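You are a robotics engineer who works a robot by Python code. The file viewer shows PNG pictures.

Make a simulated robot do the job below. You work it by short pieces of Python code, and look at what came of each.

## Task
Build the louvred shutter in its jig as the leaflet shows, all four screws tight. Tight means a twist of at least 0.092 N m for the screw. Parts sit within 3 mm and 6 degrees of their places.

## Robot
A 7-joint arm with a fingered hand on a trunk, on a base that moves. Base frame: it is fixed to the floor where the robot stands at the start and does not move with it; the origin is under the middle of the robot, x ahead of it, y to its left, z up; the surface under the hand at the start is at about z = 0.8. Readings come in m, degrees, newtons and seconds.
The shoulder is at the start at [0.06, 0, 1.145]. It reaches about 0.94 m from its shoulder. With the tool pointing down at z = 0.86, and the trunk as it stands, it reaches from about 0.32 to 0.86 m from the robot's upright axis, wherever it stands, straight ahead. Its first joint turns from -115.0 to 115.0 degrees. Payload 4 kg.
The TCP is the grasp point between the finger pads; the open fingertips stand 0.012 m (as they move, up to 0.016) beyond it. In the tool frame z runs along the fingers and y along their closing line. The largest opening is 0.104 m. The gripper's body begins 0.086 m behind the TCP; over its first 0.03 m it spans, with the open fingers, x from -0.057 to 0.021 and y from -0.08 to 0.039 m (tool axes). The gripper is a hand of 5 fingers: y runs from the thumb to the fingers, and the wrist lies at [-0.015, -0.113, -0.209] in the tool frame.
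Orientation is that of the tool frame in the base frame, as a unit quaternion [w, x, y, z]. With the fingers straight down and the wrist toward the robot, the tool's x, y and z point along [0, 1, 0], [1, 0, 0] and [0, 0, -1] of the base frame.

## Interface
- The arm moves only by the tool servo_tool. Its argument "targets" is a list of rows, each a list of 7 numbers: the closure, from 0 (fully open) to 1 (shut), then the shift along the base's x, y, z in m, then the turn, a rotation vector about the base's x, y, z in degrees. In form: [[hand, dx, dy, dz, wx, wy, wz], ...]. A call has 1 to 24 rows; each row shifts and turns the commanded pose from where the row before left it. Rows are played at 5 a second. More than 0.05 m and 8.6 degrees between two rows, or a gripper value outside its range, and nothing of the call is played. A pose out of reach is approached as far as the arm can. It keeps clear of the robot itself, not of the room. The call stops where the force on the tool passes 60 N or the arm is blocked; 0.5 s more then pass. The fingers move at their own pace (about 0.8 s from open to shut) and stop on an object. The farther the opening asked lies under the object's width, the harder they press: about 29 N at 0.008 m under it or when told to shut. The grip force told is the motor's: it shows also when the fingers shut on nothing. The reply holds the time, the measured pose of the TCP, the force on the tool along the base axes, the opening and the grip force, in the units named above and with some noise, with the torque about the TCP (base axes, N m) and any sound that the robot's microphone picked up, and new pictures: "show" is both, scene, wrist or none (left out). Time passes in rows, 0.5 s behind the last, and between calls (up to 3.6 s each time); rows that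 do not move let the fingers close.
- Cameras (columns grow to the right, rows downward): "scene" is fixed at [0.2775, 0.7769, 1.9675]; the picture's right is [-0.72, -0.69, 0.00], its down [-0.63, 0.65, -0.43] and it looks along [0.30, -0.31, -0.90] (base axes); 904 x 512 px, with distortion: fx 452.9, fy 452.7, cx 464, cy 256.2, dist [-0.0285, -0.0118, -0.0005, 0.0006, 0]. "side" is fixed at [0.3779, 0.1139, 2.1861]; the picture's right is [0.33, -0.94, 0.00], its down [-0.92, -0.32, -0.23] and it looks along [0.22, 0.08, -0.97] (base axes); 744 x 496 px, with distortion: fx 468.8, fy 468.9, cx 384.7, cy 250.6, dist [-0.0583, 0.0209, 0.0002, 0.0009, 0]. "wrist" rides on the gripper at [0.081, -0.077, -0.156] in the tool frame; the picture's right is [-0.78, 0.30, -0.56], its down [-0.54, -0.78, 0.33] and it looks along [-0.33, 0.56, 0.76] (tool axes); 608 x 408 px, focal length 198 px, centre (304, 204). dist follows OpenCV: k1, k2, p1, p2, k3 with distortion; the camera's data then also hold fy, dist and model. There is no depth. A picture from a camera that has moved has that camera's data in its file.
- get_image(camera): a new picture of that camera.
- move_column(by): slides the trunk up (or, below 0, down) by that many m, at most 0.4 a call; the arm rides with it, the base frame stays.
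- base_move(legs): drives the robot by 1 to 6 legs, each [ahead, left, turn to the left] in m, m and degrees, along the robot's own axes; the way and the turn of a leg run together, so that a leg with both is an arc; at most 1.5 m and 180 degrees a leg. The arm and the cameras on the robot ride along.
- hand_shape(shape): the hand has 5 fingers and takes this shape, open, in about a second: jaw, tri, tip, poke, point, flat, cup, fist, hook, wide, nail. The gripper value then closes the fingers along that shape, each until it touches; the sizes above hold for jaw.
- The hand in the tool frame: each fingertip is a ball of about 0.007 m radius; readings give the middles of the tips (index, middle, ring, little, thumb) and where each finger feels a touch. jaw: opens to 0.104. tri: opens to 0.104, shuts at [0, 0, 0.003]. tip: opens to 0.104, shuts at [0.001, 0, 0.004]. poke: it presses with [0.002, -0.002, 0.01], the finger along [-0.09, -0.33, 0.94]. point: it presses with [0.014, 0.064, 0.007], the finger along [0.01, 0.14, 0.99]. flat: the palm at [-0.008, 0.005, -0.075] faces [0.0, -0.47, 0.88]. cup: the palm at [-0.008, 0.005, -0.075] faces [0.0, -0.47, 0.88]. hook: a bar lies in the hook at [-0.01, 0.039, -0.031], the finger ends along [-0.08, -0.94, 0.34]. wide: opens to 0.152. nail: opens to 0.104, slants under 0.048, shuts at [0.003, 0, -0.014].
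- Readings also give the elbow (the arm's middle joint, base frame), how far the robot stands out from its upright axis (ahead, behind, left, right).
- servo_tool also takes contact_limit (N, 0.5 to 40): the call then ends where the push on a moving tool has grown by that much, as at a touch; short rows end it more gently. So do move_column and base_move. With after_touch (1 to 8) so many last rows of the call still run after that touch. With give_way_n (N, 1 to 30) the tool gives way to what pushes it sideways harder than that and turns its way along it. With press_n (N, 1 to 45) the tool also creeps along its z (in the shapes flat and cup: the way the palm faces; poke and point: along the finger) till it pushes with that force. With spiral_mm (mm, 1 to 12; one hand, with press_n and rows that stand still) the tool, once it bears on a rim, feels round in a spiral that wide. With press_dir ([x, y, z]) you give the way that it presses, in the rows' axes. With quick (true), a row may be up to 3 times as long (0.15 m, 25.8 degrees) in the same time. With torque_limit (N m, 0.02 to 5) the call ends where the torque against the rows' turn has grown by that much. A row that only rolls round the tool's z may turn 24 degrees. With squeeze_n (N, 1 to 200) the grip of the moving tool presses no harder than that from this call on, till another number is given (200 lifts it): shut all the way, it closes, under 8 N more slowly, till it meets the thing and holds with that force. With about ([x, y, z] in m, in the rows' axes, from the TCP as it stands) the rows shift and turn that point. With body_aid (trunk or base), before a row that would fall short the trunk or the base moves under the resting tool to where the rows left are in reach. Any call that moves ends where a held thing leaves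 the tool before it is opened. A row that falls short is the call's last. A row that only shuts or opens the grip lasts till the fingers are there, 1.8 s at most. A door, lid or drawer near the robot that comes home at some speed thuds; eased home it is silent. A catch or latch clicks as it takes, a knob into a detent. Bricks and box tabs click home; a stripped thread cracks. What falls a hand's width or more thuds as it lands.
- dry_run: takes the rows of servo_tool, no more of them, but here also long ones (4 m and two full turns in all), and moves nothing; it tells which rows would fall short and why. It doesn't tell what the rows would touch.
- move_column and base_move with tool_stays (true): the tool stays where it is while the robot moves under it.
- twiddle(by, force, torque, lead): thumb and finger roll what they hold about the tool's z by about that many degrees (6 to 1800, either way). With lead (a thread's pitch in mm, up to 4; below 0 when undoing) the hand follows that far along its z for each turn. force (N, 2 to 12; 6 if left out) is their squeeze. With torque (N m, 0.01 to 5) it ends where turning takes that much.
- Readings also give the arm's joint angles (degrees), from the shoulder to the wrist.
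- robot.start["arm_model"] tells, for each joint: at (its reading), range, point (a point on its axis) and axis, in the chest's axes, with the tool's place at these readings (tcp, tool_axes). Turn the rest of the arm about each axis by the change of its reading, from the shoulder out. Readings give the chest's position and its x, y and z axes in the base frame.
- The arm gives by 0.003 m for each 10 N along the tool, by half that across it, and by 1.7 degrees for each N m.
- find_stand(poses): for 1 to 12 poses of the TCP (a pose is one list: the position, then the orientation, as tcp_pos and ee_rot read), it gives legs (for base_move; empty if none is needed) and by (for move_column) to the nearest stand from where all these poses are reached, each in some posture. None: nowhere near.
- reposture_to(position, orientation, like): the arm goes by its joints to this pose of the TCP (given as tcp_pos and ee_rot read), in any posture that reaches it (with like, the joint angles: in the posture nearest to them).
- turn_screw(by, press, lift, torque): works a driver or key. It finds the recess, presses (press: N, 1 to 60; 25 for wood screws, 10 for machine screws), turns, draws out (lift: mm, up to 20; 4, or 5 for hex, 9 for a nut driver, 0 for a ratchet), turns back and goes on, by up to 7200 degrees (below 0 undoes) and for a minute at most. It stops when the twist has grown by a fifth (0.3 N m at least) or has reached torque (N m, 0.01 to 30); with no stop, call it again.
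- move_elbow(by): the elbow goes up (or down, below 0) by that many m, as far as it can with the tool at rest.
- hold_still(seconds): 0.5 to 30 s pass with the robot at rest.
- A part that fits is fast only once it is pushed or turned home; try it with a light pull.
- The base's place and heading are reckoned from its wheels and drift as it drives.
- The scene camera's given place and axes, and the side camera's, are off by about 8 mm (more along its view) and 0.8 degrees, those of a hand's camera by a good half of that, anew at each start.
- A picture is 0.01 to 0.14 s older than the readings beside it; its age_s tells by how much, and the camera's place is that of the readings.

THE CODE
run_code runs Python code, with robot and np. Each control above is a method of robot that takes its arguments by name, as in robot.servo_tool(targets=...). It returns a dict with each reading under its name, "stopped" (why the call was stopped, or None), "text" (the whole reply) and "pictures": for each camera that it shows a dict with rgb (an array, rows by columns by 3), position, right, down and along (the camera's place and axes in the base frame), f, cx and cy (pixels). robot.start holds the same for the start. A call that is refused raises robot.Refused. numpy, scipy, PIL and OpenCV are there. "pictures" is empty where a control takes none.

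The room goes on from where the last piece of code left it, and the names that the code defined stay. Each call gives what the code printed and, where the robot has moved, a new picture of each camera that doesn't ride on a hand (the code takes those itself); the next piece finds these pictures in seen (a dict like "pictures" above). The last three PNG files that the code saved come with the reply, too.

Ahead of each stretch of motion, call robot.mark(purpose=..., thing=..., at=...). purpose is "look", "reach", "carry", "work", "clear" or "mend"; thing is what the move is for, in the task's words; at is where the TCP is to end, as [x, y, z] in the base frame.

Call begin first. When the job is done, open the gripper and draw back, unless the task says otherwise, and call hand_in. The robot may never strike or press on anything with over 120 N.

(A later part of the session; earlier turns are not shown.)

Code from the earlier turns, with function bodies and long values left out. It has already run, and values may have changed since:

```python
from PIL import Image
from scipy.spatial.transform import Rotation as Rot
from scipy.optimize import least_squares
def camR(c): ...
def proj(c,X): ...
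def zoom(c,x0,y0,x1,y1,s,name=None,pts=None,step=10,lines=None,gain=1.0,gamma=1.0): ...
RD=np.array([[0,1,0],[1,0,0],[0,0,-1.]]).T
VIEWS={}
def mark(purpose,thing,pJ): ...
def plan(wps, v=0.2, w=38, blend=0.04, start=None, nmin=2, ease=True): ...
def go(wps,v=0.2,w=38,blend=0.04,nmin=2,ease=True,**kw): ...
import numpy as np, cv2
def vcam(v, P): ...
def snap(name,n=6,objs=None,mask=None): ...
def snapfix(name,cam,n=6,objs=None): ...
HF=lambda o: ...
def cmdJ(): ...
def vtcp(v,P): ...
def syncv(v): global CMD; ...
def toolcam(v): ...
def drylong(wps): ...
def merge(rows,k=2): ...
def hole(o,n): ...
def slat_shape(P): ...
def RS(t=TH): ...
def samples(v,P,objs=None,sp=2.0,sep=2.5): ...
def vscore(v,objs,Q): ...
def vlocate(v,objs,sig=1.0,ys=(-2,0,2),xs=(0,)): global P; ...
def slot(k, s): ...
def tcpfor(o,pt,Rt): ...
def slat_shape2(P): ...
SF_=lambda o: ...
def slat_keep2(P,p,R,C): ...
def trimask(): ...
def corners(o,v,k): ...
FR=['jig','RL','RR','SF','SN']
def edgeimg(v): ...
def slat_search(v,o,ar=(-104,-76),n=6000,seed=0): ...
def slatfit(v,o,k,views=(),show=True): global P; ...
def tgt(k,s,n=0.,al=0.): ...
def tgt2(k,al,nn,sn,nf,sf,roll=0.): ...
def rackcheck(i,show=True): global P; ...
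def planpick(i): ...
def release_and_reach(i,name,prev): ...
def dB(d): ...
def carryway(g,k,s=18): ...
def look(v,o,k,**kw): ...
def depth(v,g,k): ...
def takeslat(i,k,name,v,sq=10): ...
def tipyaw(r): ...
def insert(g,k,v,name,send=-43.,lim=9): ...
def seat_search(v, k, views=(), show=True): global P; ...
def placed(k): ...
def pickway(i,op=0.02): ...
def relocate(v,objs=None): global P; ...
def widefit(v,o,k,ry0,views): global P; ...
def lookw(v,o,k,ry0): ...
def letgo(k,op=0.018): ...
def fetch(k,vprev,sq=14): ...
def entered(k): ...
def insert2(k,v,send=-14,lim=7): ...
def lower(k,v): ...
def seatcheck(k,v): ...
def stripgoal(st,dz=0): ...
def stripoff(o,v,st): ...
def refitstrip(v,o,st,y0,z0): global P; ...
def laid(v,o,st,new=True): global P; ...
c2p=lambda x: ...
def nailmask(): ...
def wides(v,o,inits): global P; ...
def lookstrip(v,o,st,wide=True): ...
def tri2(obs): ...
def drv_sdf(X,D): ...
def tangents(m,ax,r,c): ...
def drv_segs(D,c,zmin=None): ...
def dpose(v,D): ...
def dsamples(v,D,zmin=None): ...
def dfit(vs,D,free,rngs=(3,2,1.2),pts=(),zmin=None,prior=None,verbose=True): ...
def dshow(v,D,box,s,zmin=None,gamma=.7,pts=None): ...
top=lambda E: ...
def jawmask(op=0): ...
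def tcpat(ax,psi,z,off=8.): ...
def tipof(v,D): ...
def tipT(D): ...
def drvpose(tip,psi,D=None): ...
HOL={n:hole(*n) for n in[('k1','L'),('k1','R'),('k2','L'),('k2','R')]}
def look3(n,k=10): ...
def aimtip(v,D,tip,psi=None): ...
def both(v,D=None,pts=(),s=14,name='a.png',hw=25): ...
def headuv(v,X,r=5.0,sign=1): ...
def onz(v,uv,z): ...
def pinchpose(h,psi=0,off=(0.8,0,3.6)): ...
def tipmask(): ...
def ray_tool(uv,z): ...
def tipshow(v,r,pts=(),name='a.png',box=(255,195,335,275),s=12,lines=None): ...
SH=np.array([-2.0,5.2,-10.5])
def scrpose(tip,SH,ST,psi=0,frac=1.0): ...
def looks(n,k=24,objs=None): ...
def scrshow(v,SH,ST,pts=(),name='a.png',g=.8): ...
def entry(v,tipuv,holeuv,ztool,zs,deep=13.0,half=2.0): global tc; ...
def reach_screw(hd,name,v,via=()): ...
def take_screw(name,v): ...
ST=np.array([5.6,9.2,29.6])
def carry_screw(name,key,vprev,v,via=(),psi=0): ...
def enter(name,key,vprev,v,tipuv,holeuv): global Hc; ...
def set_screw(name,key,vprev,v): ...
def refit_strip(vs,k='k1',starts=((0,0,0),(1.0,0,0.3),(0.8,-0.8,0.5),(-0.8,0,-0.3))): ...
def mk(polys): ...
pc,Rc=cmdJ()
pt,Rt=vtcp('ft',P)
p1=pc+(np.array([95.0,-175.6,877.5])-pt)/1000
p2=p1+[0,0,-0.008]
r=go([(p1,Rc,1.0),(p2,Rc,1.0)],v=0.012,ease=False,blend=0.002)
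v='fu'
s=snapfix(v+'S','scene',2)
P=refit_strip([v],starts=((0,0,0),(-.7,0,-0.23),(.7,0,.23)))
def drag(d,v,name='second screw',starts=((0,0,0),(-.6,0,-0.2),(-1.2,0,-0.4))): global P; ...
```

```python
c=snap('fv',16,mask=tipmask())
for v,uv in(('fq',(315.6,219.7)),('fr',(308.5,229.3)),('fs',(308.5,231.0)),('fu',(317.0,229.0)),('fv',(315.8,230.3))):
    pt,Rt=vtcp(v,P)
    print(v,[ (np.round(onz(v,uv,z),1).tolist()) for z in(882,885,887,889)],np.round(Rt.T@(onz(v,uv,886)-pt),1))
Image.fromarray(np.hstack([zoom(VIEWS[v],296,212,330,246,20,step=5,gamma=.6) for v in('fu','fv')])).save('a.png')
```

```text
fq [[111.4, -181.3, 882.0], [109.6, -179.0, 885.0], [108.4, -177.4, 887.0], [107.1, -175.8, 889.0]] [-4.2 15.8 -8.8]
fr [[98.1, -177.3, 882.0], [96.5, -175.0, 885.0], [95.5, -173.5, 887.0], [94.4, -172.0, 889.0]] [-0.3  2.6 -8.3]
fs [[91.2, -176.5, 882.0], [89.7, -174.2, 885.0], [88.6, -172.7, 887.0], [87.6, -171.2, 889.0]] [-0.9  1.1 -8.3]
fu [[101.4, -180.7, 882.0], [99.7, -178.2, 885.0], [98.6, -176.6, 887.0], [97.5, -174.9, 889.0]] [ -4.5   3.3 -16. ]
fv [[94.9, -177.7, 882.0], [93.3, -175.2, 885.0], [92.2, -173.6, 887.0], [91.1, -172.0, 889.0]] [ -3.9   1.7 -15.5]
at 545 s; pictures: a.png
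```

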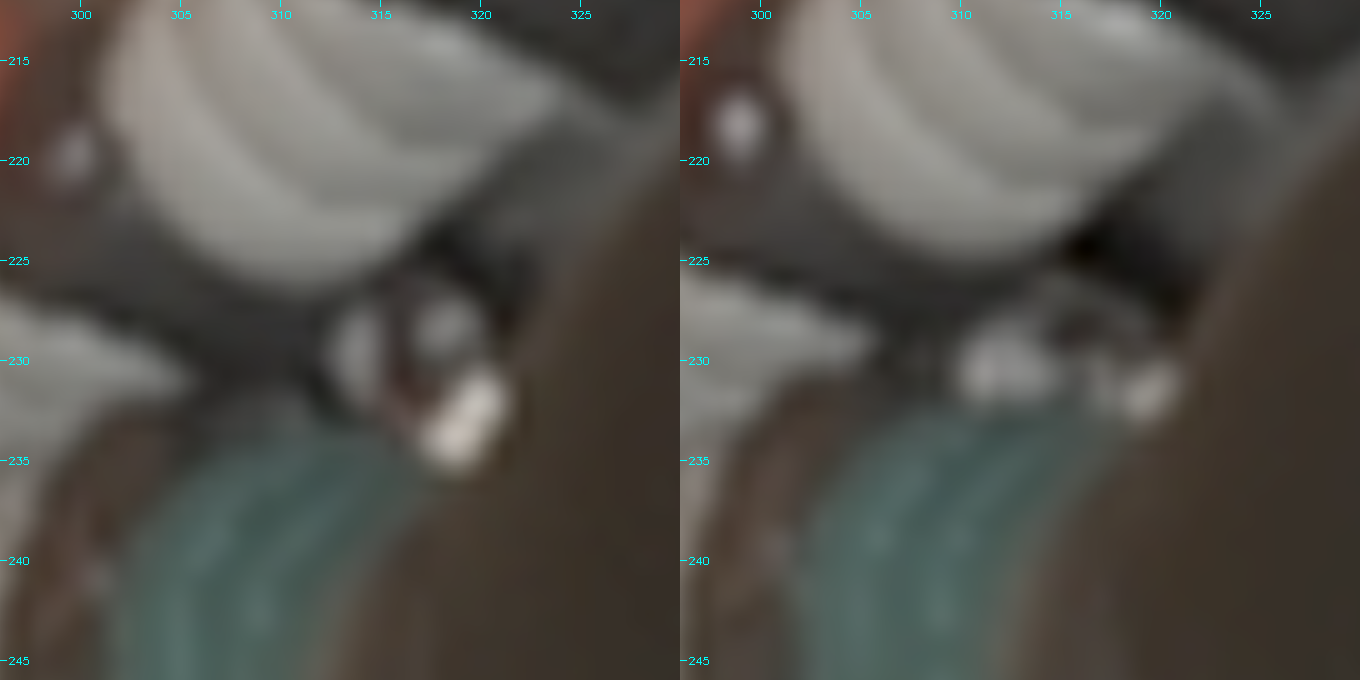

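```python
drag((-2.4,1.2,0),'fw')
v='fw'; print([ (np.round(onz(v,(315.8,230.3),z),1).tolist()) for z in(886,)])
```

```text
t 546.2 stop None p [0.6274, 0.0879, 0.8715] F [0.1, 0.4, 0.3] T [-0.03, 0.0, 0.0] op 0.0003 gf 3.0 q [19.0, 48.0, -0.7, 98.4, -104.3, -2.4, 82.3]
   {"joints allow a turn about the tool's z of": [180.0, -330.0]}
   J [  87.7 -173.   871.7] rot(z,y,x) [  0.53   5.62 -10.58] true-cmd [ 1.  -0.8  1.6] [-0.04  0.05  0.01]
[[0.007, 0.002, 0.0044], [-0.0093, 0.0038, 0.0043], [-0.0254, -0.0057, -0.0583], [-0.0361, -0.0077, -0.0643], [-0.0006, -0.0066, 0.0031]] None
641 [99.47, -0.99, 0.03] [[99.4, 174.3], [99.5, -176.3]] [[-0.4, 0.4, -1.3]]
623 [99.34, -0.99, 0.07] [[99.1, 174.3], [99.6, -176.3]] [[-0.3, 0.4, -1.3]]
573 [97.0, -0.99, 0.05] [[96.8, 174.3], [97.2, -176.3]] [[-0.4, 0.4, -1.3]]
[  87.36155981 -172.60298168  870.37668901]
[[90.6, -173.8, 886.0]]
at 546 s; pictures: scene, side, a.png
```

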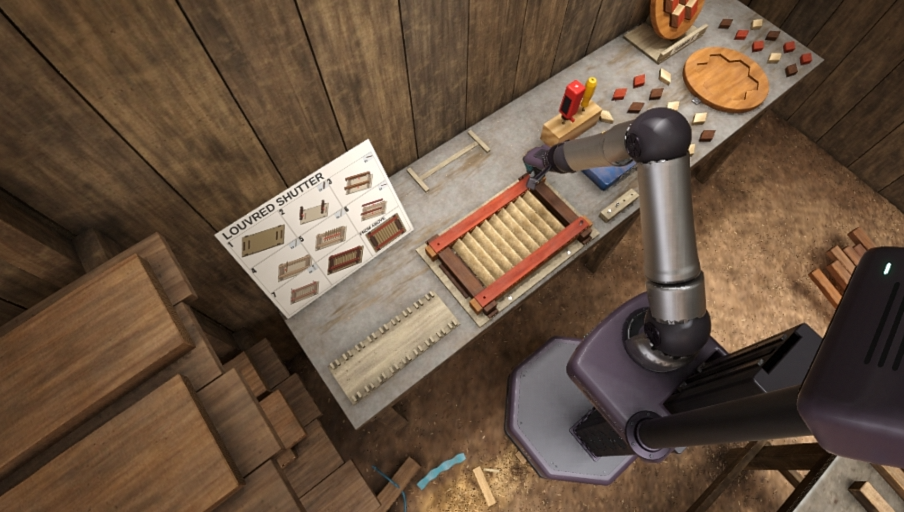

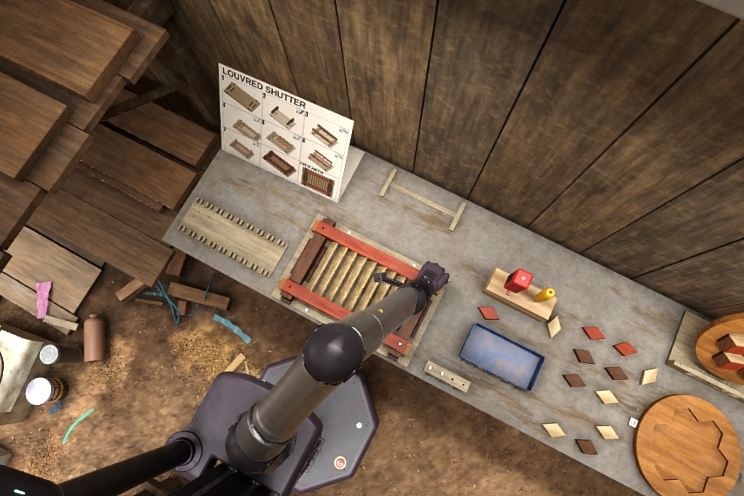

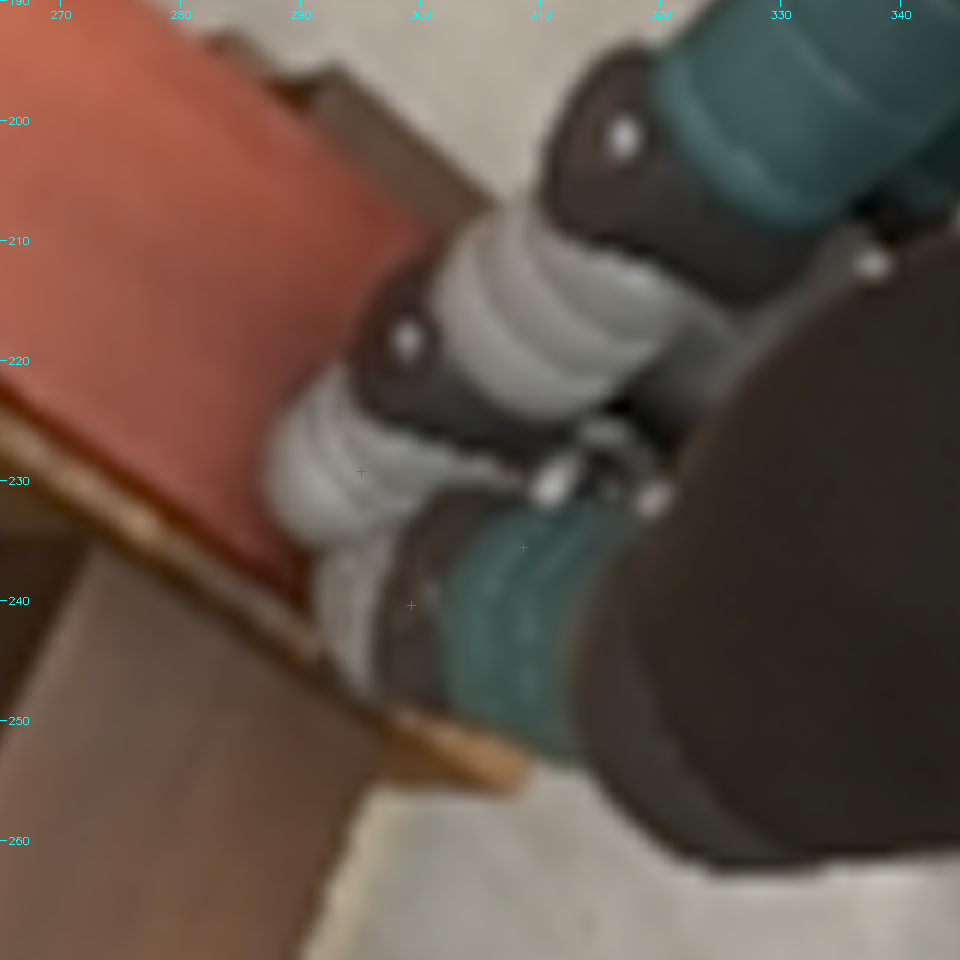

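```python
pc,Rc=cmdJ(); pt,Rt=vtcp('fw',P)
W=[(94.0,-175.8,871.0),(94.5,-176.0,881.0),(91.8,-174.6,881.0),(92.0,-174.7,876.0),(92.8,-175.0,871.0)]
w=[(pc+(np.array(x)-pt)/1000,Rc,1.0) for x in W]
mark('mend','second screw',w[-1][0])
r=go(w,v=0.011,ease=False,blend=0.0); print(r['fingertips'],r.get('touch'))
v='fx'; c=snap(v,12,mask=tipmask())
P=refit_strip([v],starts=((0,0,0),(-.5,0,-0.16),(.5,0,.16))); print(vtcp(v,P)[0]); tipshow(v,r,box=(265,190,345,270))
```

```text
t 549.6 stop None p [0.6316, 0.0859, 0.8718] F [-0.4, 0.1, -0.5] T [0.0, 0.02, -0.01] op 0.0003 gf 4.4 q [16.6, 48.5, -3.9, 97.3, -106.4, -4.4, 85.9]
   {"joints allow a turn about the tool's z of": [180.0, -330.0]}
   J [  92.8 -177.2  870.8] rot(z,y,x) [  0.49   5.65 -10.51] true-cmd [ 0.6 -2.6  0.2] [ 0.02  0.08 -0.04]
[[0.007, 0.002, 0.0044], [-0.0093, 0.0038, 0.0043], [-0.0246, -0.007, -0.0572], [-0.0361, -0.0077, -0.0643], [-0.0006, -0.0066, 0.0031]] None
625 [99.53, -0.99, 0.02] [[99.5, 174.3], [99.6, -176.3]] [[-0.6, 1.8, -0.0]]
626 [99.54, -0.99, 0.01] [[99.5, 174.3], [99.6, -176.3]] [[-0.6, 1.8, -0.0]]
625 [99.54, -0.99, 0.02] [[99.5, 174.3], [99.6, -176.3]] [[-0.6, 1.8, -0.0]]
[  92.34532027 -175.24819098  870.77352876]
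at 550 s; pictures: scene, side, a.png
```

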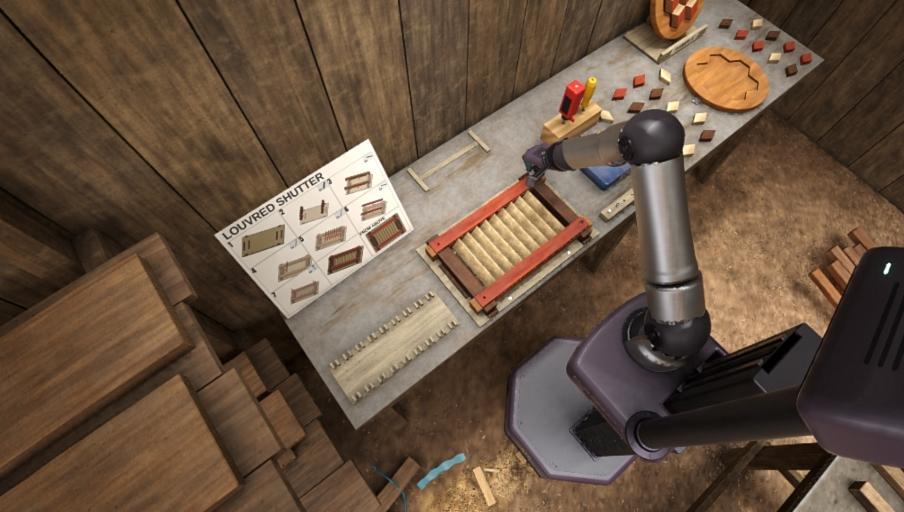

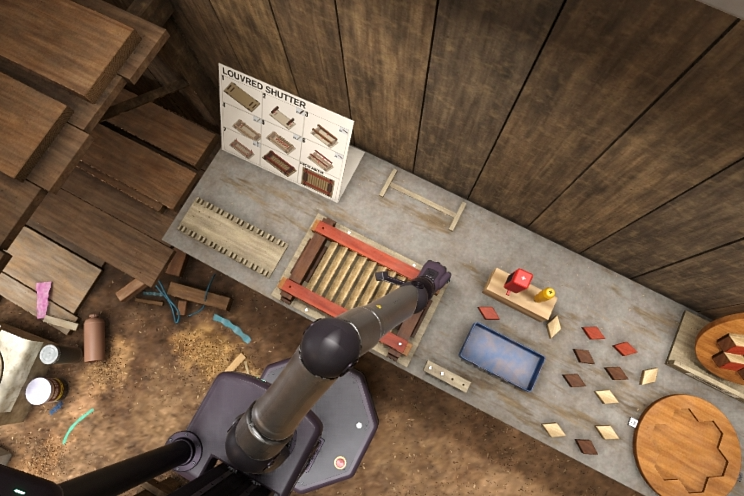

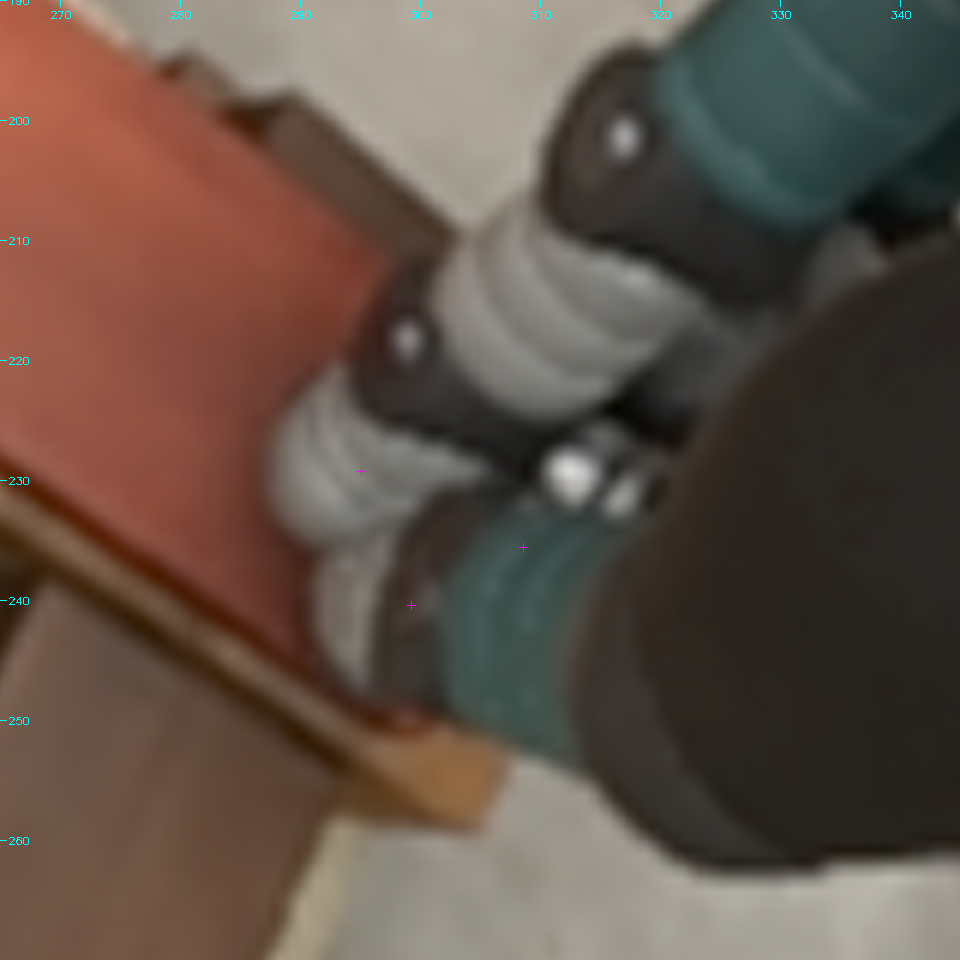

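```python
def holemeas(v,X,rad=3.0):
    cc=vcam(v,P); g=np.arange(-7,7.01,.2); xx,yy=np.meshgrid(g,g); U=proj(cc,np.c_[X[0]+xx.ravel(),X[1]+yy.ravel(),np.full(xx.size,X[2])]).astype(np.float32)
    f=VIEWS[v]['f32'] if 'f32' in VIEWS[v] else VIEWS[v]['rgb'].astype(np.float32)
    im=cv2.remap(np.ascontiguousarray(f[...,0]),U[:,0].reshape(xx.shape),U[:,1].reshape(xx.shape),cv2.INTER_CUBIC)
    rr=np.hypot(xx,yy); bg=np.median(im[(rr>5.5)&(rr<7)]); w=np.clip(bg*0.92-im,0,None)*(rr<6); lo=im.min()
    if lo>0.7*bg: return None
    return np.array([X[0]+(w*xx).sum()/w.sum(),X[1]+(w*yy).sum()/w.sum()]),2*np.sqrt(((im<(bg+lo)/2)&(rr<6)).sum()*.04/np.pi)
for o,e,kk in[('SF','R','k1'),('SF','L','k1'),('SN','R','k2'),('SN','L','k2')]:
    out=[]; X=hole(o,e)
    for v,c_ in VIEWS.items():
        if c_.get('cam') in('S','D'): continue
        ob=c_.get('objs',[])
        if o not in ob or kk in ob or 'v'+v+'.x' not in P: continue
        cc=vcam(v,P); q=(X-cc['position'])@camR(cc).T; dv=X-cc['position']; el=np.degrees(np.arcsin(-dv[2]/np.linalg.norm(dv)))
        if q[2]<20 or el<22 or np.linalg.norm(q)>330: continue
        u=proj(cc,X[None])[0]
        if 15<u[0]<593 and 15<u[1]<393 and (c_.get('mask') is None or c_['mask'][int(u[1]),int(u[0])]==0):
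            m=holemeas(v,X)
            if m is not None: out.append((v,round(np.linalg.norm(q)),round(el),*np.round(m[0],1),round(m[1],1)))
    print(o,e,np.round(X,1),len(out)); 
    if out:
        a=np.array([x[3:] for x in out]); print('   median',np.median(a,0),'last',[tuple(map(lambda t:t if isinstance(t,str) else float(t),x)) for x in out[-7:]])
print(holemeas('fn',HOL['k1','R']))
```

```text
SF R [  97.9 -175.   845.6] 3
   median [  99.2 -175.3    5. ] last [('q5', 218.0, 24.0, 99.2, -175.3, 5.0), ('q6', 228.0, 22.0, 99.2, -175.0, 5.2), ('cd', 320.0, 33.0, 102.5, -177.5, 0.2)]
code214:7: RuntimeWarning: invalid value encountered in scalar divide
  return np.array([X[0]+(w*xx).sum()/w.sum(),X[1]+(w*yy).sum()/w.sum()]),2*np.sqrt(((im<(bg+lo)/2)&(rr<6)).sum()*.04/np.pi)
SF L [ 99.  175.6 845.6] 3
   median [nan nan 4.2] last [('cd', 217.0, 54.0, nan, nan, 0.0), ('ce', 211.0, 52.0, 101.8, 179.1, 4.2), ('cf', 211.0, 52.0, 101.9, 179.0, 4.2)]
SN R [ -98.6 -174.3  845.7] 20
   median [ -97.9  -174.2     5.65] last [('v7', 124.0, 31.0, -98.0, -173.9, 5.5), ('u7', 124.0, 31.0, -98.0, -173.7, 5.5), ('q8', 186.0, 28.0, -97.9, -173.4, 5.0), ('r8', 178.0, 28.0, -97.9, -173.6, 5.1), ('s8v', 177.0, 28.0, -98.0, -173.7, 5.1), ('t8', 167.0, 26.0, -98.2, -173.6, 5.2), ('u8', 167.0, 27.0, -98.1, -173.6, 5.1)]
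SN L [-97.4 176.3 845.7] 4
   median [-95.75 177.85   4.1 ] last [('ad', 281.0, 73.0, -97.9, 175.4, 5.4), ('p8', 150.0, 78.0, -97.4, 175.8, 6.0), ('dk', 201.0, 50.0, -94.1, 180.3, 2.5), ('dl', 201.0, 50.0, -93.8, 179.9, 2.8)]
(array([  98.98350402, -177.04865986]), np.float64(5.863230142835039))
at 550 s; pictures: none, as the robot has not moved
```

```python
def patchshift(va,vb,X,half=(14,14)):
    # shift (mm, J) of the plane patch round X from view va to vb (fixed camera)
    g=np.arange(-half[0],half[0]+.01,1.);h=np.arange(-half[1],half[1]+.01,1.); xx,yy=np.meshgrid(g,h); cc=vcam(va,P)
    def im(v,dx,dy):
        U=proj(cc,np.c_[X[0]+dx+xx.ravel(),X[1]+dy+yy.ravel(),np.full(xx.size,X[2])])
        from scipy.ndimage import map_coordinates
        f=VIEWS[v]['f32']; y0,x0=int(U[:,1].min())-6,int(U[:,0].min())-6; sub=f[y0:y0+40,x0:x0+40]
        return np.stack([map_coordinates(sub[...,k],[U[:,1]-y0,U[:,0]-x0],order=3) for k in range(3)],1)
    A=im(va,0,0)
    def res(x):
        B=im(vb,*x); return (B*(A.mean(0)/B.mean(0))-A).ravel()
    s=least_squares(res,[0.,0.],diff_step=None,x_scale=1.,method='lm'); return np.round(s.x,2),round(float(np.sqrt(np.mean(s.fun**2))),1)
snapfix('fxS','scene',12); snapfix('fxD','side',12)
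for a,b in(('S1','fnS'),('S1','fxS'),('D1','faD'),('D1','fxD')):
    print(a,b,'k1L',patchshift(a,b,HOL['k1','L'],(9,9)),'k2L',patchshift(a,b,HOL['k2','L'],(9,9)))
for v in('df','df2','cg','cf','ce','dm'):
    print(v,[ (k,(lambda m:None if m is None else np.round(m[0],1))(holemeas(v,HOL[k]))) for k in HOL if 10<proj(vcam(v,P),HOL[k][None])[0][0]<598 and 10<proj(vcam(v,P),HOL[k][None])[0][1]<398])
for v in('eg','eh','et','eu','ev','fa','fb'): print(v,[ (k,(lambda m:None if m is None else np.round(m[0],1))(holemeas(v,HOL[k]))) for k in [('k1','R'),('k2','R')] if 10<proj(vcam(v,P),HOL[k][None])[0][0]<598 and 10<proj(vcam(v,P),HOL[k][None])[0][1]<398])
```

```text
S1 fnS k1L (array([-0.  , -0.02]), 0.4) k2L (array([-0.67, -0.07]), 3.5)
S1 fxS k1L (array([-0.13,  1.39]), 2.9) k2L (array([-0.65, -0.08]), 3.5)
D1 faD k1L (array([ 0.02, -0.02]), 0.6) k2L (array([0.04, 0.01]), 0.6)
D1 fxD k1L (array([0.38, 1.97]), 4.6) k2L (array([-0.62, -0.07]), 2.0)
df [(('k1', 'R'), array([  98.3, -176.4]))]
df2 [(('k1', 'R'), array([  99.4, -176.7]))]
cg [(('k1', 'L'), array([ 99.2, 174.9])), (('k1', 'R'), None)]
cf [(('k1', 'L'), array([ 98.6, 174.9])), (('k1', 'R'), None)]
ce [(('k1', 'L'), array([ 98.5, 175.2])), (('k1', 'R'), None)]
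dm [(('k1', 'L'), array([100.1, 175.1])), (('k1', 'R'), array([  99.5, -176.3])), (('k2', 'L'), array([-96.6, 175.7])), (('k2', 'R'), array([-101.8, -176.9]))]
eg [(('k1', 'R'), array([ 100.1, -176.4]))]
eh [(('k1', 'R'), array([  98.6, -175.5]))]
et [(('k1', 'R'), array([  98.5, -175.6]))]
eu []
ev []
fa [(('k1', 'R'), array([  99.5, -175.4])), (('k2', 'R'), array([ -98.1, -174.7]))]
fb [(('k2', 'R'), array([ -98.1, -174.6]))]
at 550 s; pictures: none, as the robot has not moved
```

```python
P['k1.y']=0.8
drag((-7.0,0.5,0),'fy',starts=((0,0,0),(-.5,0,-0.16),(-1.0,0,-0.33)))
snapfix('fyS','scene',6); snapfix('fyD','side',6)
print(patchshift('S1','fyS',HOL['k1','L'],(9,9)),patchshift('D1','fyD',HOL['k1','L'],(9,9)))
```

```text
t 551.0 stop None p [0.6252, 0.0857, 0.87] F [0.5, -1.2, 0.1] T [-0.03, -0.04, -0.04] op 0.0003 gf 4.3 q [20.2, 47.9, 0.6, 98.7, -105.9, -1.8, 83.0]
   {"joints allow a turn about the tool's z of": [180.0, -330.0]}
   J [  86.8 -176.6  871.3] rot(z,y,x) [  0.39   5.62 -10.47] true-cmd [ 1.6 -2.6  0.6] [ 0.05  0.04 -0.13]
[[0.007, 0.002, 0.0044], [-0.0093, 0.0038, 0.0043], [-0.0246, -0.007, -0.0572], [-0.0361, -0.0077, -0.0643], [-0.0006, -0.0066, 0.0031]] None
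380 [98.1, 0.77, 0.66] [[96.1, 176.1], [100.1, -174.5]] [[-1.0, 2.0, -0.7]]
529 [97.08, 0.8, 0.01] [[97.1, 176.1], [97.1, -174.5]] [[-1.1, 2.0, -0.6]]
529 [97.08, 0.8, -0.01] [[97.1, 176.1], [97.1, -174.5]] [[-1.1, 2.1, -0.6]]
[  85.61147969 -174.52034543  870.65584989]
(array([-0.14,  1.37]), 2.5) (array([0.38, 1.96]), 4.7)
at 551 s; pictures: scene, side, a.png
```

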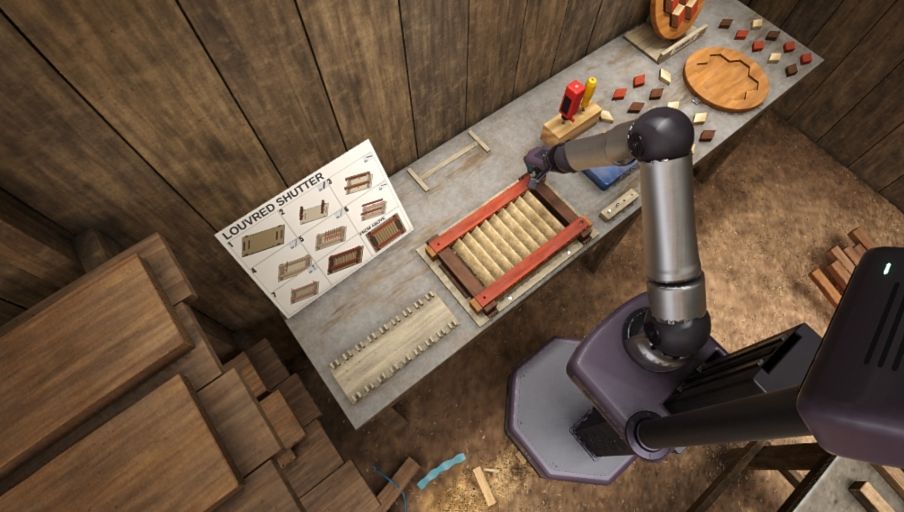

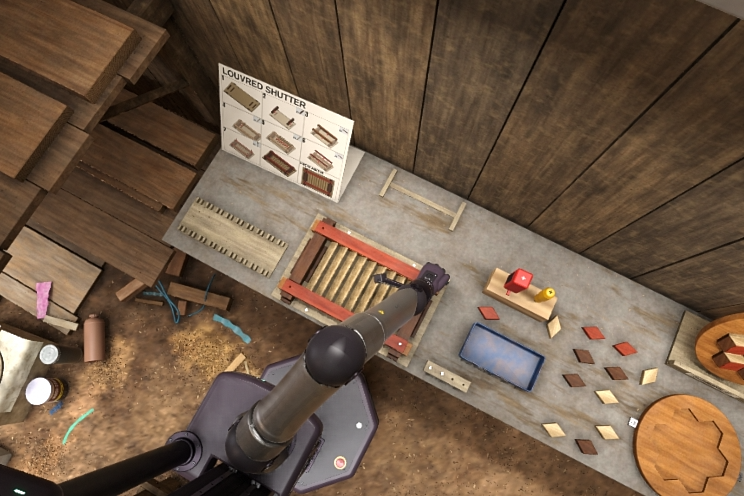

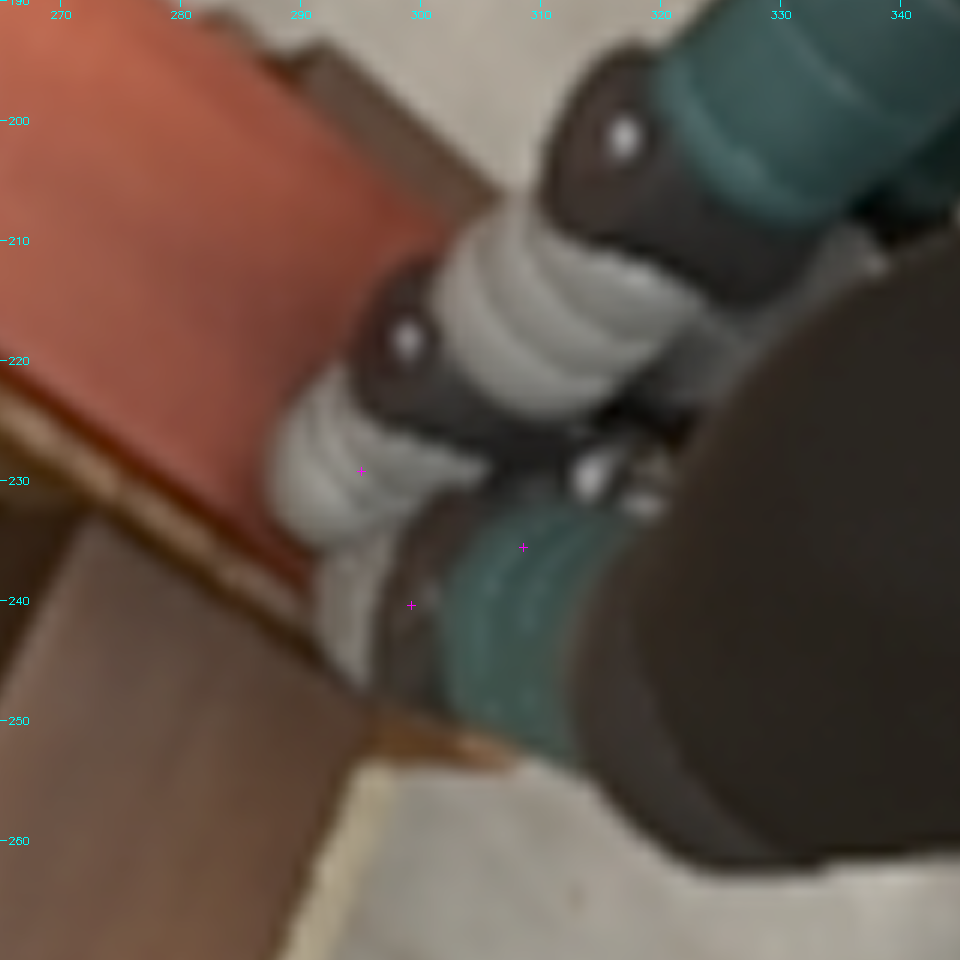

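```python
P['k1.x']=99.53; P['k1.a']=0.02; P['k1.y']=0.8
relocate('fy',FR); P=refit_strip(['fy'],starts=((0,0,0),(-.3,0,-0.1)))
pc,Rc=cmdJ(); pt,Rt=vtcp('fy',P)
W=[(93.5,-174.6,872.0),(93.8,-174.6,882.0),(93.8,-174.6,900.0)]
w=[(pc+(np.array(x)-pt)/1000,Rc,1.0) for x in W]
mark('mend','second screw',w[-1][0])
r=go(w,v=0.025,ease=False,blend=0.002); print(r['fingertips'],r.get('touch'))
v='fz'; c=snap(v,16,mask=tipmask()); s=snapfix(v+'S','scene',8); s['tcpview']=v
relocate(v,FR); P=refit_strip([v],starts=((0,0,0),(-.3,0,-0.1))); print(vtcp(v,P)[0]); scrshow(v,SH,ST,[hole('k1','R')])
```

```text
[(352, [-1.3, 2.1, -0.6]), (352, [-1.3, 2.1, -0.6]), (353, [-1.3, 2.2, -0.5]), (352, [-1.3, 2.1, -0.6]), (353, [-1.3, 2.1, -0.5])]
   view off [-1.29  2.12 -0.54  0.    0.    0.1 ]
639 [99.53, 0.8, 0.01] [[99.5, 176.1], [99.6, -174.5]] [[-1.3, 2.1, -0.6]]
639 [99.53, 0.8, 0.01] [[99.5, 176.1], [99.6, -174.5]] [[-1.3, 2.1, -0.6]]
t 552.9 stop None p [0.6329, 0.0858, 0.9011] F [0.2, 0.5, -0.1] T [0.02, 0.04, 0.01] op 0.0003 gf 3.8 q [7.7, 45.7, -15.7, 97.7, -109.9, -11.5, 94.7]
   {"joints allow a turn about the tool's z of": [40.0, -330.0]}
   J [  94.4 -175.4  901.5] rot(z,y,x) [  0.48   5.59 -10.57] true-cmd [ 1.1 -1.2  1.5] [-0.05  0.02 -0.03]
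[[0.007, 0.002, 0.0044], [-0.0093, 0.0038, 0.0043], [-0.0246, -0.007, -0.0572], [-0.0361, -0.0077, -0.0643], [-0.0006, -0.0066, 0.0031]] None
    [(475, [-0.7, 1.2, -1.4]), (475, [-0.7, 1.2, -1.4]), (475, [-0.7, 1.2, -1.4]), (470, [-1.0, 1.4, -1.2]), (475, [-0.7, 1.2, -1.4])]
   view off [-0.68  1.22 -1.41  0.01  0.03  0.03]
854 [99.56, 0.8, 0.0] [[99.6, 176.1], [99.6, -174.5]] [[-0.6, 1.2, -1.5]]
855 [99.56, 0.8, -0.01] [[99.6, 176.1], [99.5, -174.5]] [[-0.6, 1.2, -1.5]]
[  93.66557227 -174.16280717  899.8498021 ]
tip [  99.9 -174.1  869. ] uv [286.2 229.7] [533.5 174.6]
at 567 s; pictures: scene, side, a.png
```

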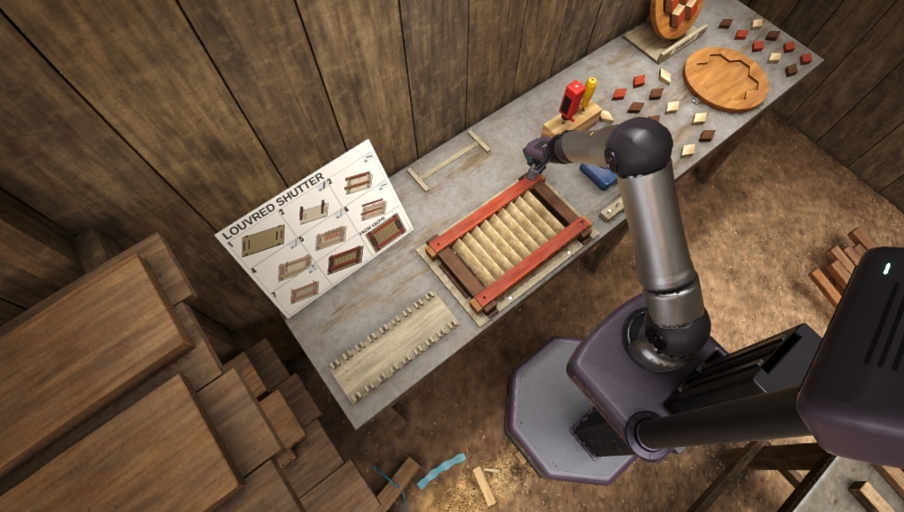

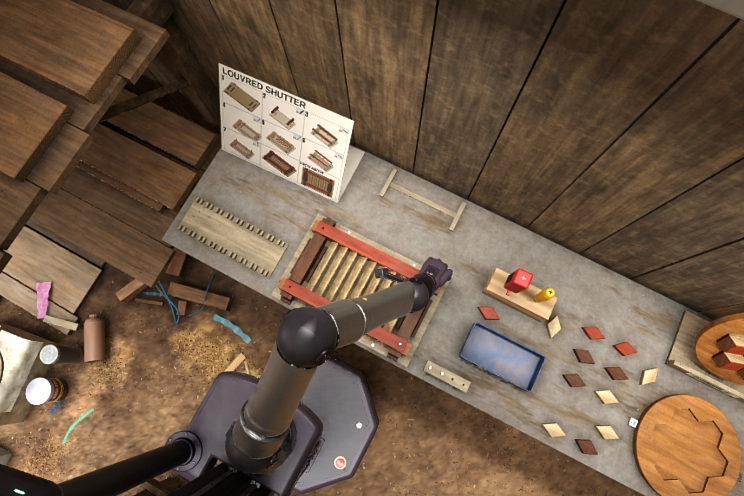

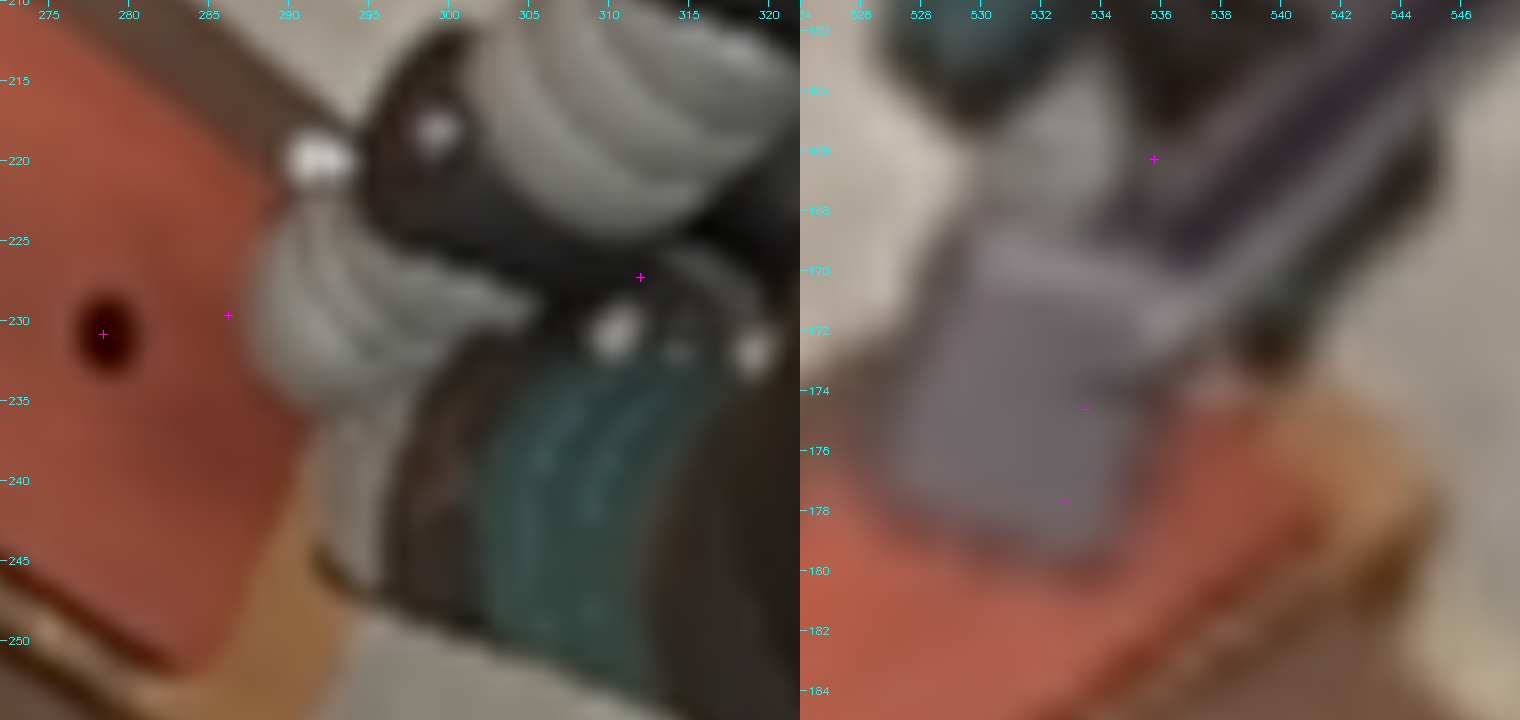

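```python
c=snap('ga',6,mask=tipmask()); 
for k in 'x y z rx ry rz'.split(): P['vga.'+k]=P['vfz.'+k]
tc=toolcam('ga')
for z in(15,20,23,26,29): print(ray_tool((291.4,219.9),z))
for z in(-13,-11,-9,-7): print(ray_tool((313.5,230.5),z))
Image.fromarray(np.hstack([zoom(VIEWS[v],283,210,323,245,18,step=5,gamma=.6) for v in('fz','ga')])).save('a.png')
d=snapfix('gaD','side',4); d['tcpview']='ga'; pt,Rt=vtcp('ga',P); cd=vcam('gaD',P); u=proj(cd,pt[None])[0]
Image.fromarray(zoom(d,u[0]-20,u[1]-25,u[0]+25,u[1]+15,18,step=5,pts=proj(cd,np.array([pt+Rt@ray_tool((291.4,219.9),z) for z in(20,25,30)])))).save('b.png')
```

```text
[10.04 14.72 15.  ]
[ 8.05 17.58 20.  ]
[ 6.86 19.3  23.  ]
[ 5.66 21.02 26.  ]
[ 4.47 22.73 29.  ]
[ -3.14   1.67 -13.  ]
[ -4.28   2.86 -11.  ]
[-5.42  4.05 -9.  ]
[-6.56  5.23 -7.  ]
at 575 s; pictures: a.png, b.png
```

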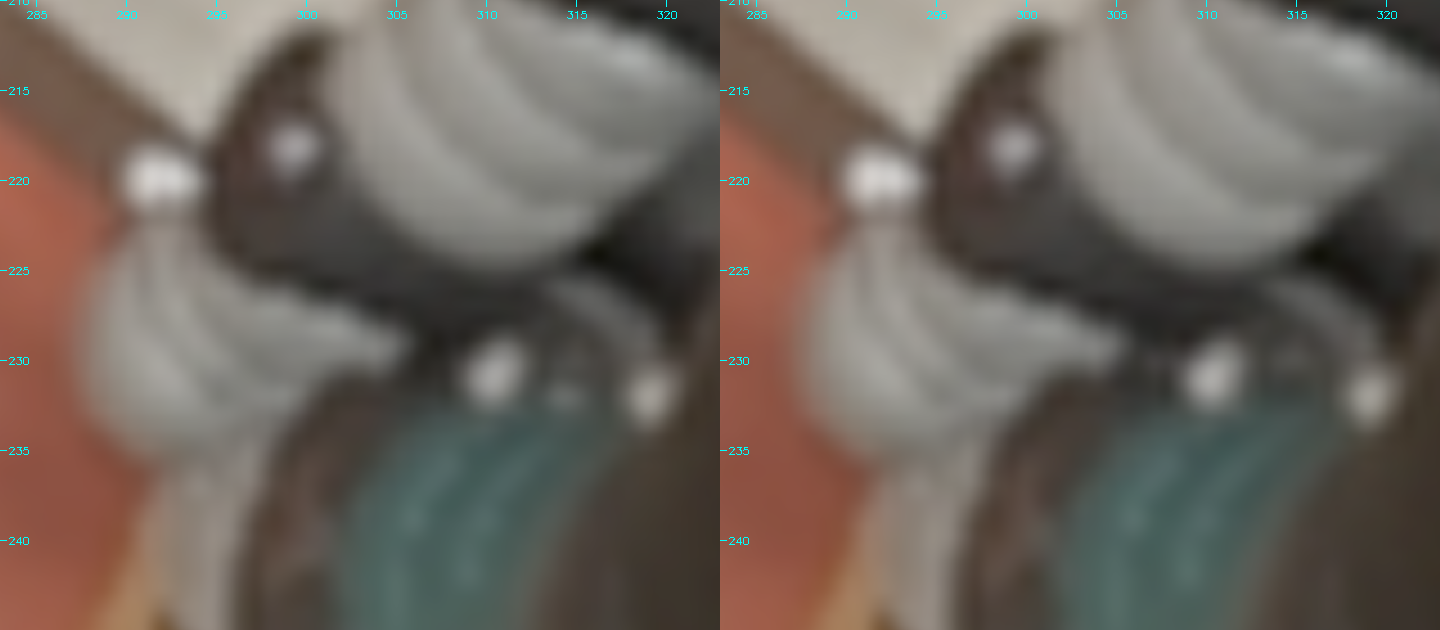

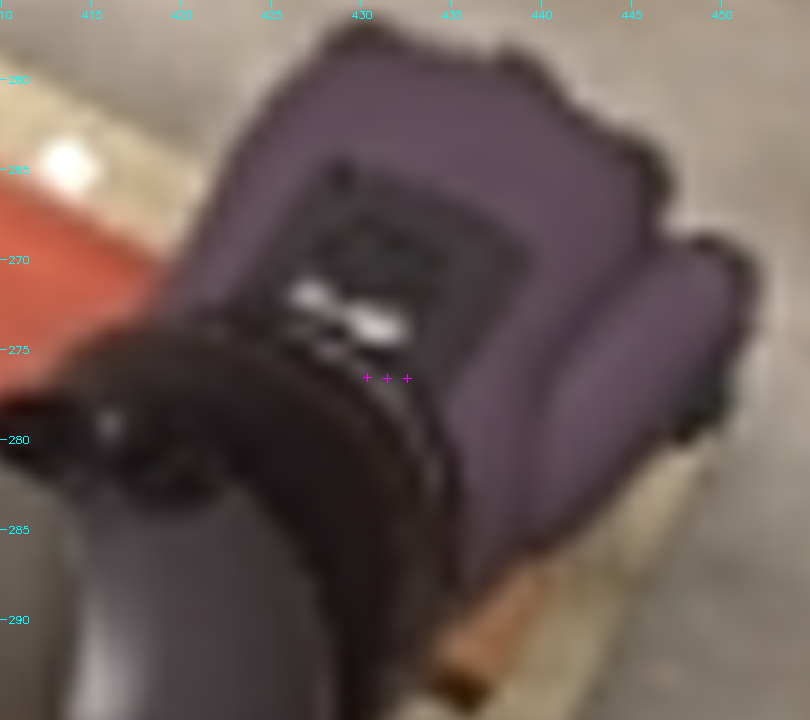

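```python
SH0,ST0=SH.copy(),ST.copy()
SH=np.array([-3.4,2.0,-12.5]); ST=np.array([7.8,18.8,22.3])
for k in HOL: HOL[k]=hole(*k)
print(HOL)
syncv('fz')
for psi in(0,15,30,-15):
    H_=HOL['k1','L']; p1,R1=scrpose(H_+[0,0,26],SH,ST,psi); p2,R2=scrpose(H_+[0,0,7],SH,ST,psi)
    rows=plan([(p1,R1,1.0),(p2,R2,1.0),(p2-[0,0,0.025],R2,1.0)],v=0.15,blend=0.015)
    r=robot.dry_run(targets=rows[:24]); print(psi,len(rows),np.round(p2*1000,1),np.round(Rot.from_matrix(R2@RD.T).as_euler('zyx',degrees=True),1),r['text'][:330],[k for k in r])
```

```text
{('k1', 'L'): array([ 99.57933791, 176.10320188, 853.42046915]), ('k1', 'R'): array([  99.5440093 , -174.50339711,  853.42046915]), ('k2', 'L'): array([-96.73800191, 175.79396319, 853.63325267]), ('k2', 'R'): array([ -98.27180626, -174.80928258,  853.63325267])}
   seen-cmd [ 0.37  0.04 -0.13] [-0.03  0.07 -0.01]
0 15 [ 92.3 176.  889.7] [  3.9  24.7 -17.8] every row is in reach
fingertips at the last pose, as now bent (base frame): [[0.677, 0.439, 0.859], [0.676, 0.423, 0.863], [0.694, 0.423, 0.924], [0.695, 0.414, 0.934], [0.669, 0.432, 0.865]] ['stopped', 'text', 'every row is in reach', 'fingertips at the last pose, as now bent (base frame)', 'pictures']
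15 15 [ 92.6 174.1 889.7] [ 19.1  19.3 -23.5] every row is in reach
fingertips at the last pose, as now bent (base frame): [[0.675, 0.437, 0.859], [0.679, 0.421, 0.863], [0.696, 0.425, 0.924], [0.7, 0.417, 0.934], [0.67, 0.428, 0.865]] ['stopped', 'text', 'every row is in reach', 'fingertips at the last pose, as now bent (base frame)', 'pictures']
30 15 [ 93.4 172.4 889.7] [ 33.2  12.9 -27.5] every row is in reach
fingertips at the last pose, as now bent (base frame): [[0.673, 0.435, 0.859], [0.681, 0.42, 0.863], [0.696, 0.429, 0.924], [0.702, 0.422, 0.934], [0.671, 0.425, 0.865]] ['stopped', 'text', 'every row is in reach', 'fingertips at the last pose, as now bent (base frame)', 'pictures']
-15 15 [ 92.6 177.9 889.7] [-12.3  28.4 -10.5] would fall short: row 12, 13, 14 (row 12: joint 7 at its end (1 is at the shoulder); short by 0.01 m and 1.0 degrees; another posture of the arm reaches the last pose; with body_aid the robot looks for a place from which the rows are in reach)
fingertips at the last pose, as now bent (base frame): [[0.678, 0.44, 0.859], [0.674,  ['stopped', 'text', 'would fall short', 'fingertips at the last pose, as now bent (base frame)', 'pictures']
at 579 s; pictures: scene, side
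```

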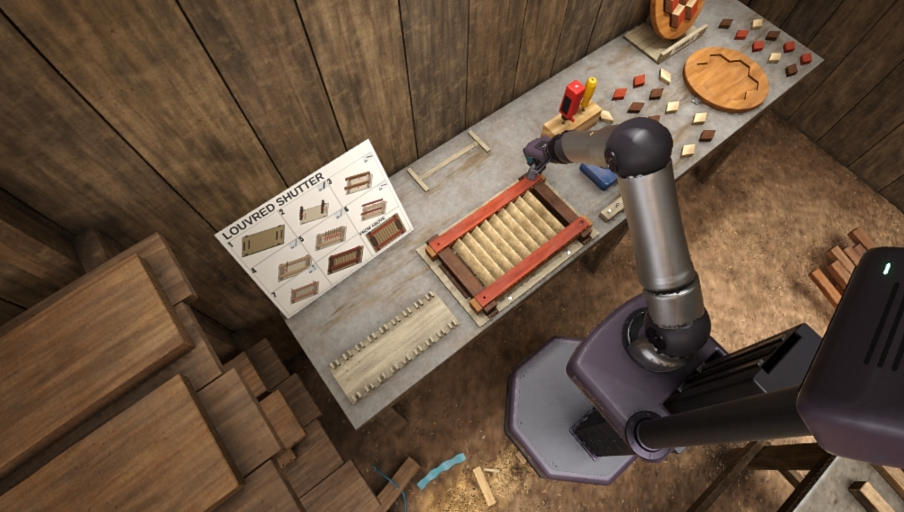

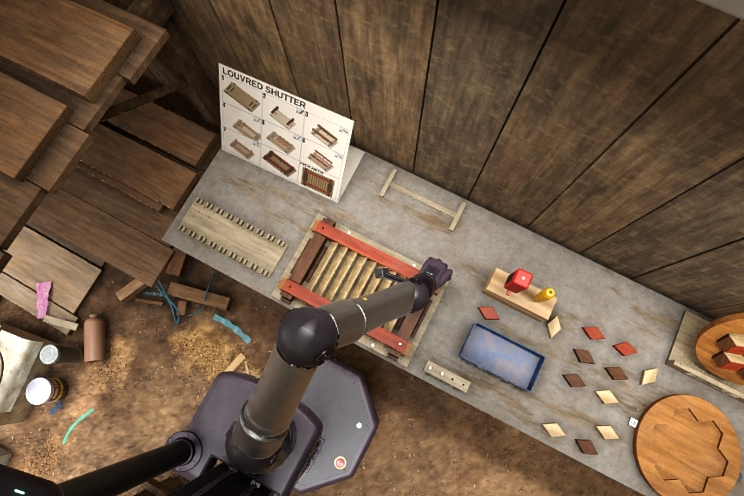

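```python
H_=HOL['k1','L']; p1,R1=scrpose(H_+[0,0,22],SH,ST,12); p2,R2=scrpose(H_+[0,0,8],SH,ST,12)
mark('carry','second screw',p2)
r=go([(p1,R1,1.0),(p2,R2,1.0)],v=0.15,blend=0.01); print(r['fingertips'],r.get('touch'))
v='gb'; c=snap(v,12,mask=tipmask()); s=snapfix(v+'S','scene',8); s['tcpview']=v
relocate(v,FR+['k1']); print(vtcp(v,P)[0]); scrshow(v,SH,ST,[H_]); print(proj(vcam(v,P),H_[None]))
Image.fromarray(zoom(c,0,0,608,408,2,step=50,gamma=.8)).save('b.png')
```

```text
t 583.4 stop None p [0.6749, 0.4319, 0.8921] F [-0.1, 0.6, -0.5] T [0.01, -0.01, -0.01] op 0.0003 gf 3.9 q [-55.7, 69.8, -58.3, 77.9, -130.8, -49.0, 159.0]
   {"joints allow a turn about the tool's z of": [10.0, -110.0]}
   J [ 92.3 173.3 892.4] rot(z,y,x) [ 16.2   20.48 -22.47] true-cmd [-0.2 -1.2  1.6] [ 0.1  -0.01  0.08]
[[0.007, 0.002, 0.0044], [-0.0093, 0.0038, 0.0043], [-0.0246, -0.007, -0.0572], [-0.0361, -0.0077, -0.0643], [-0.0006, -0.0066, 0.0031]] None
    [(671, [0.0, 1.7, -2.1]), (668, [0.1, 1.7, -2.0]), (248, [-0.1, -0.4, -1.8]), (669, [0.1, 1.7, -2.0]), (672, [0.0, 1.7, -2.0])]
   view off [ 0.04  1.69 -2.05 -0.02  0.03  0.11]
[ 92.49776303 175.01667764 890.32737238]
tip [ 99.5 176.7 861. ] uv [290.9 219.7] [437.6 242.5]
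[[287.65537076 218.31968974]]
at 583 s; pictures: scene, side, a.png, b.png
```

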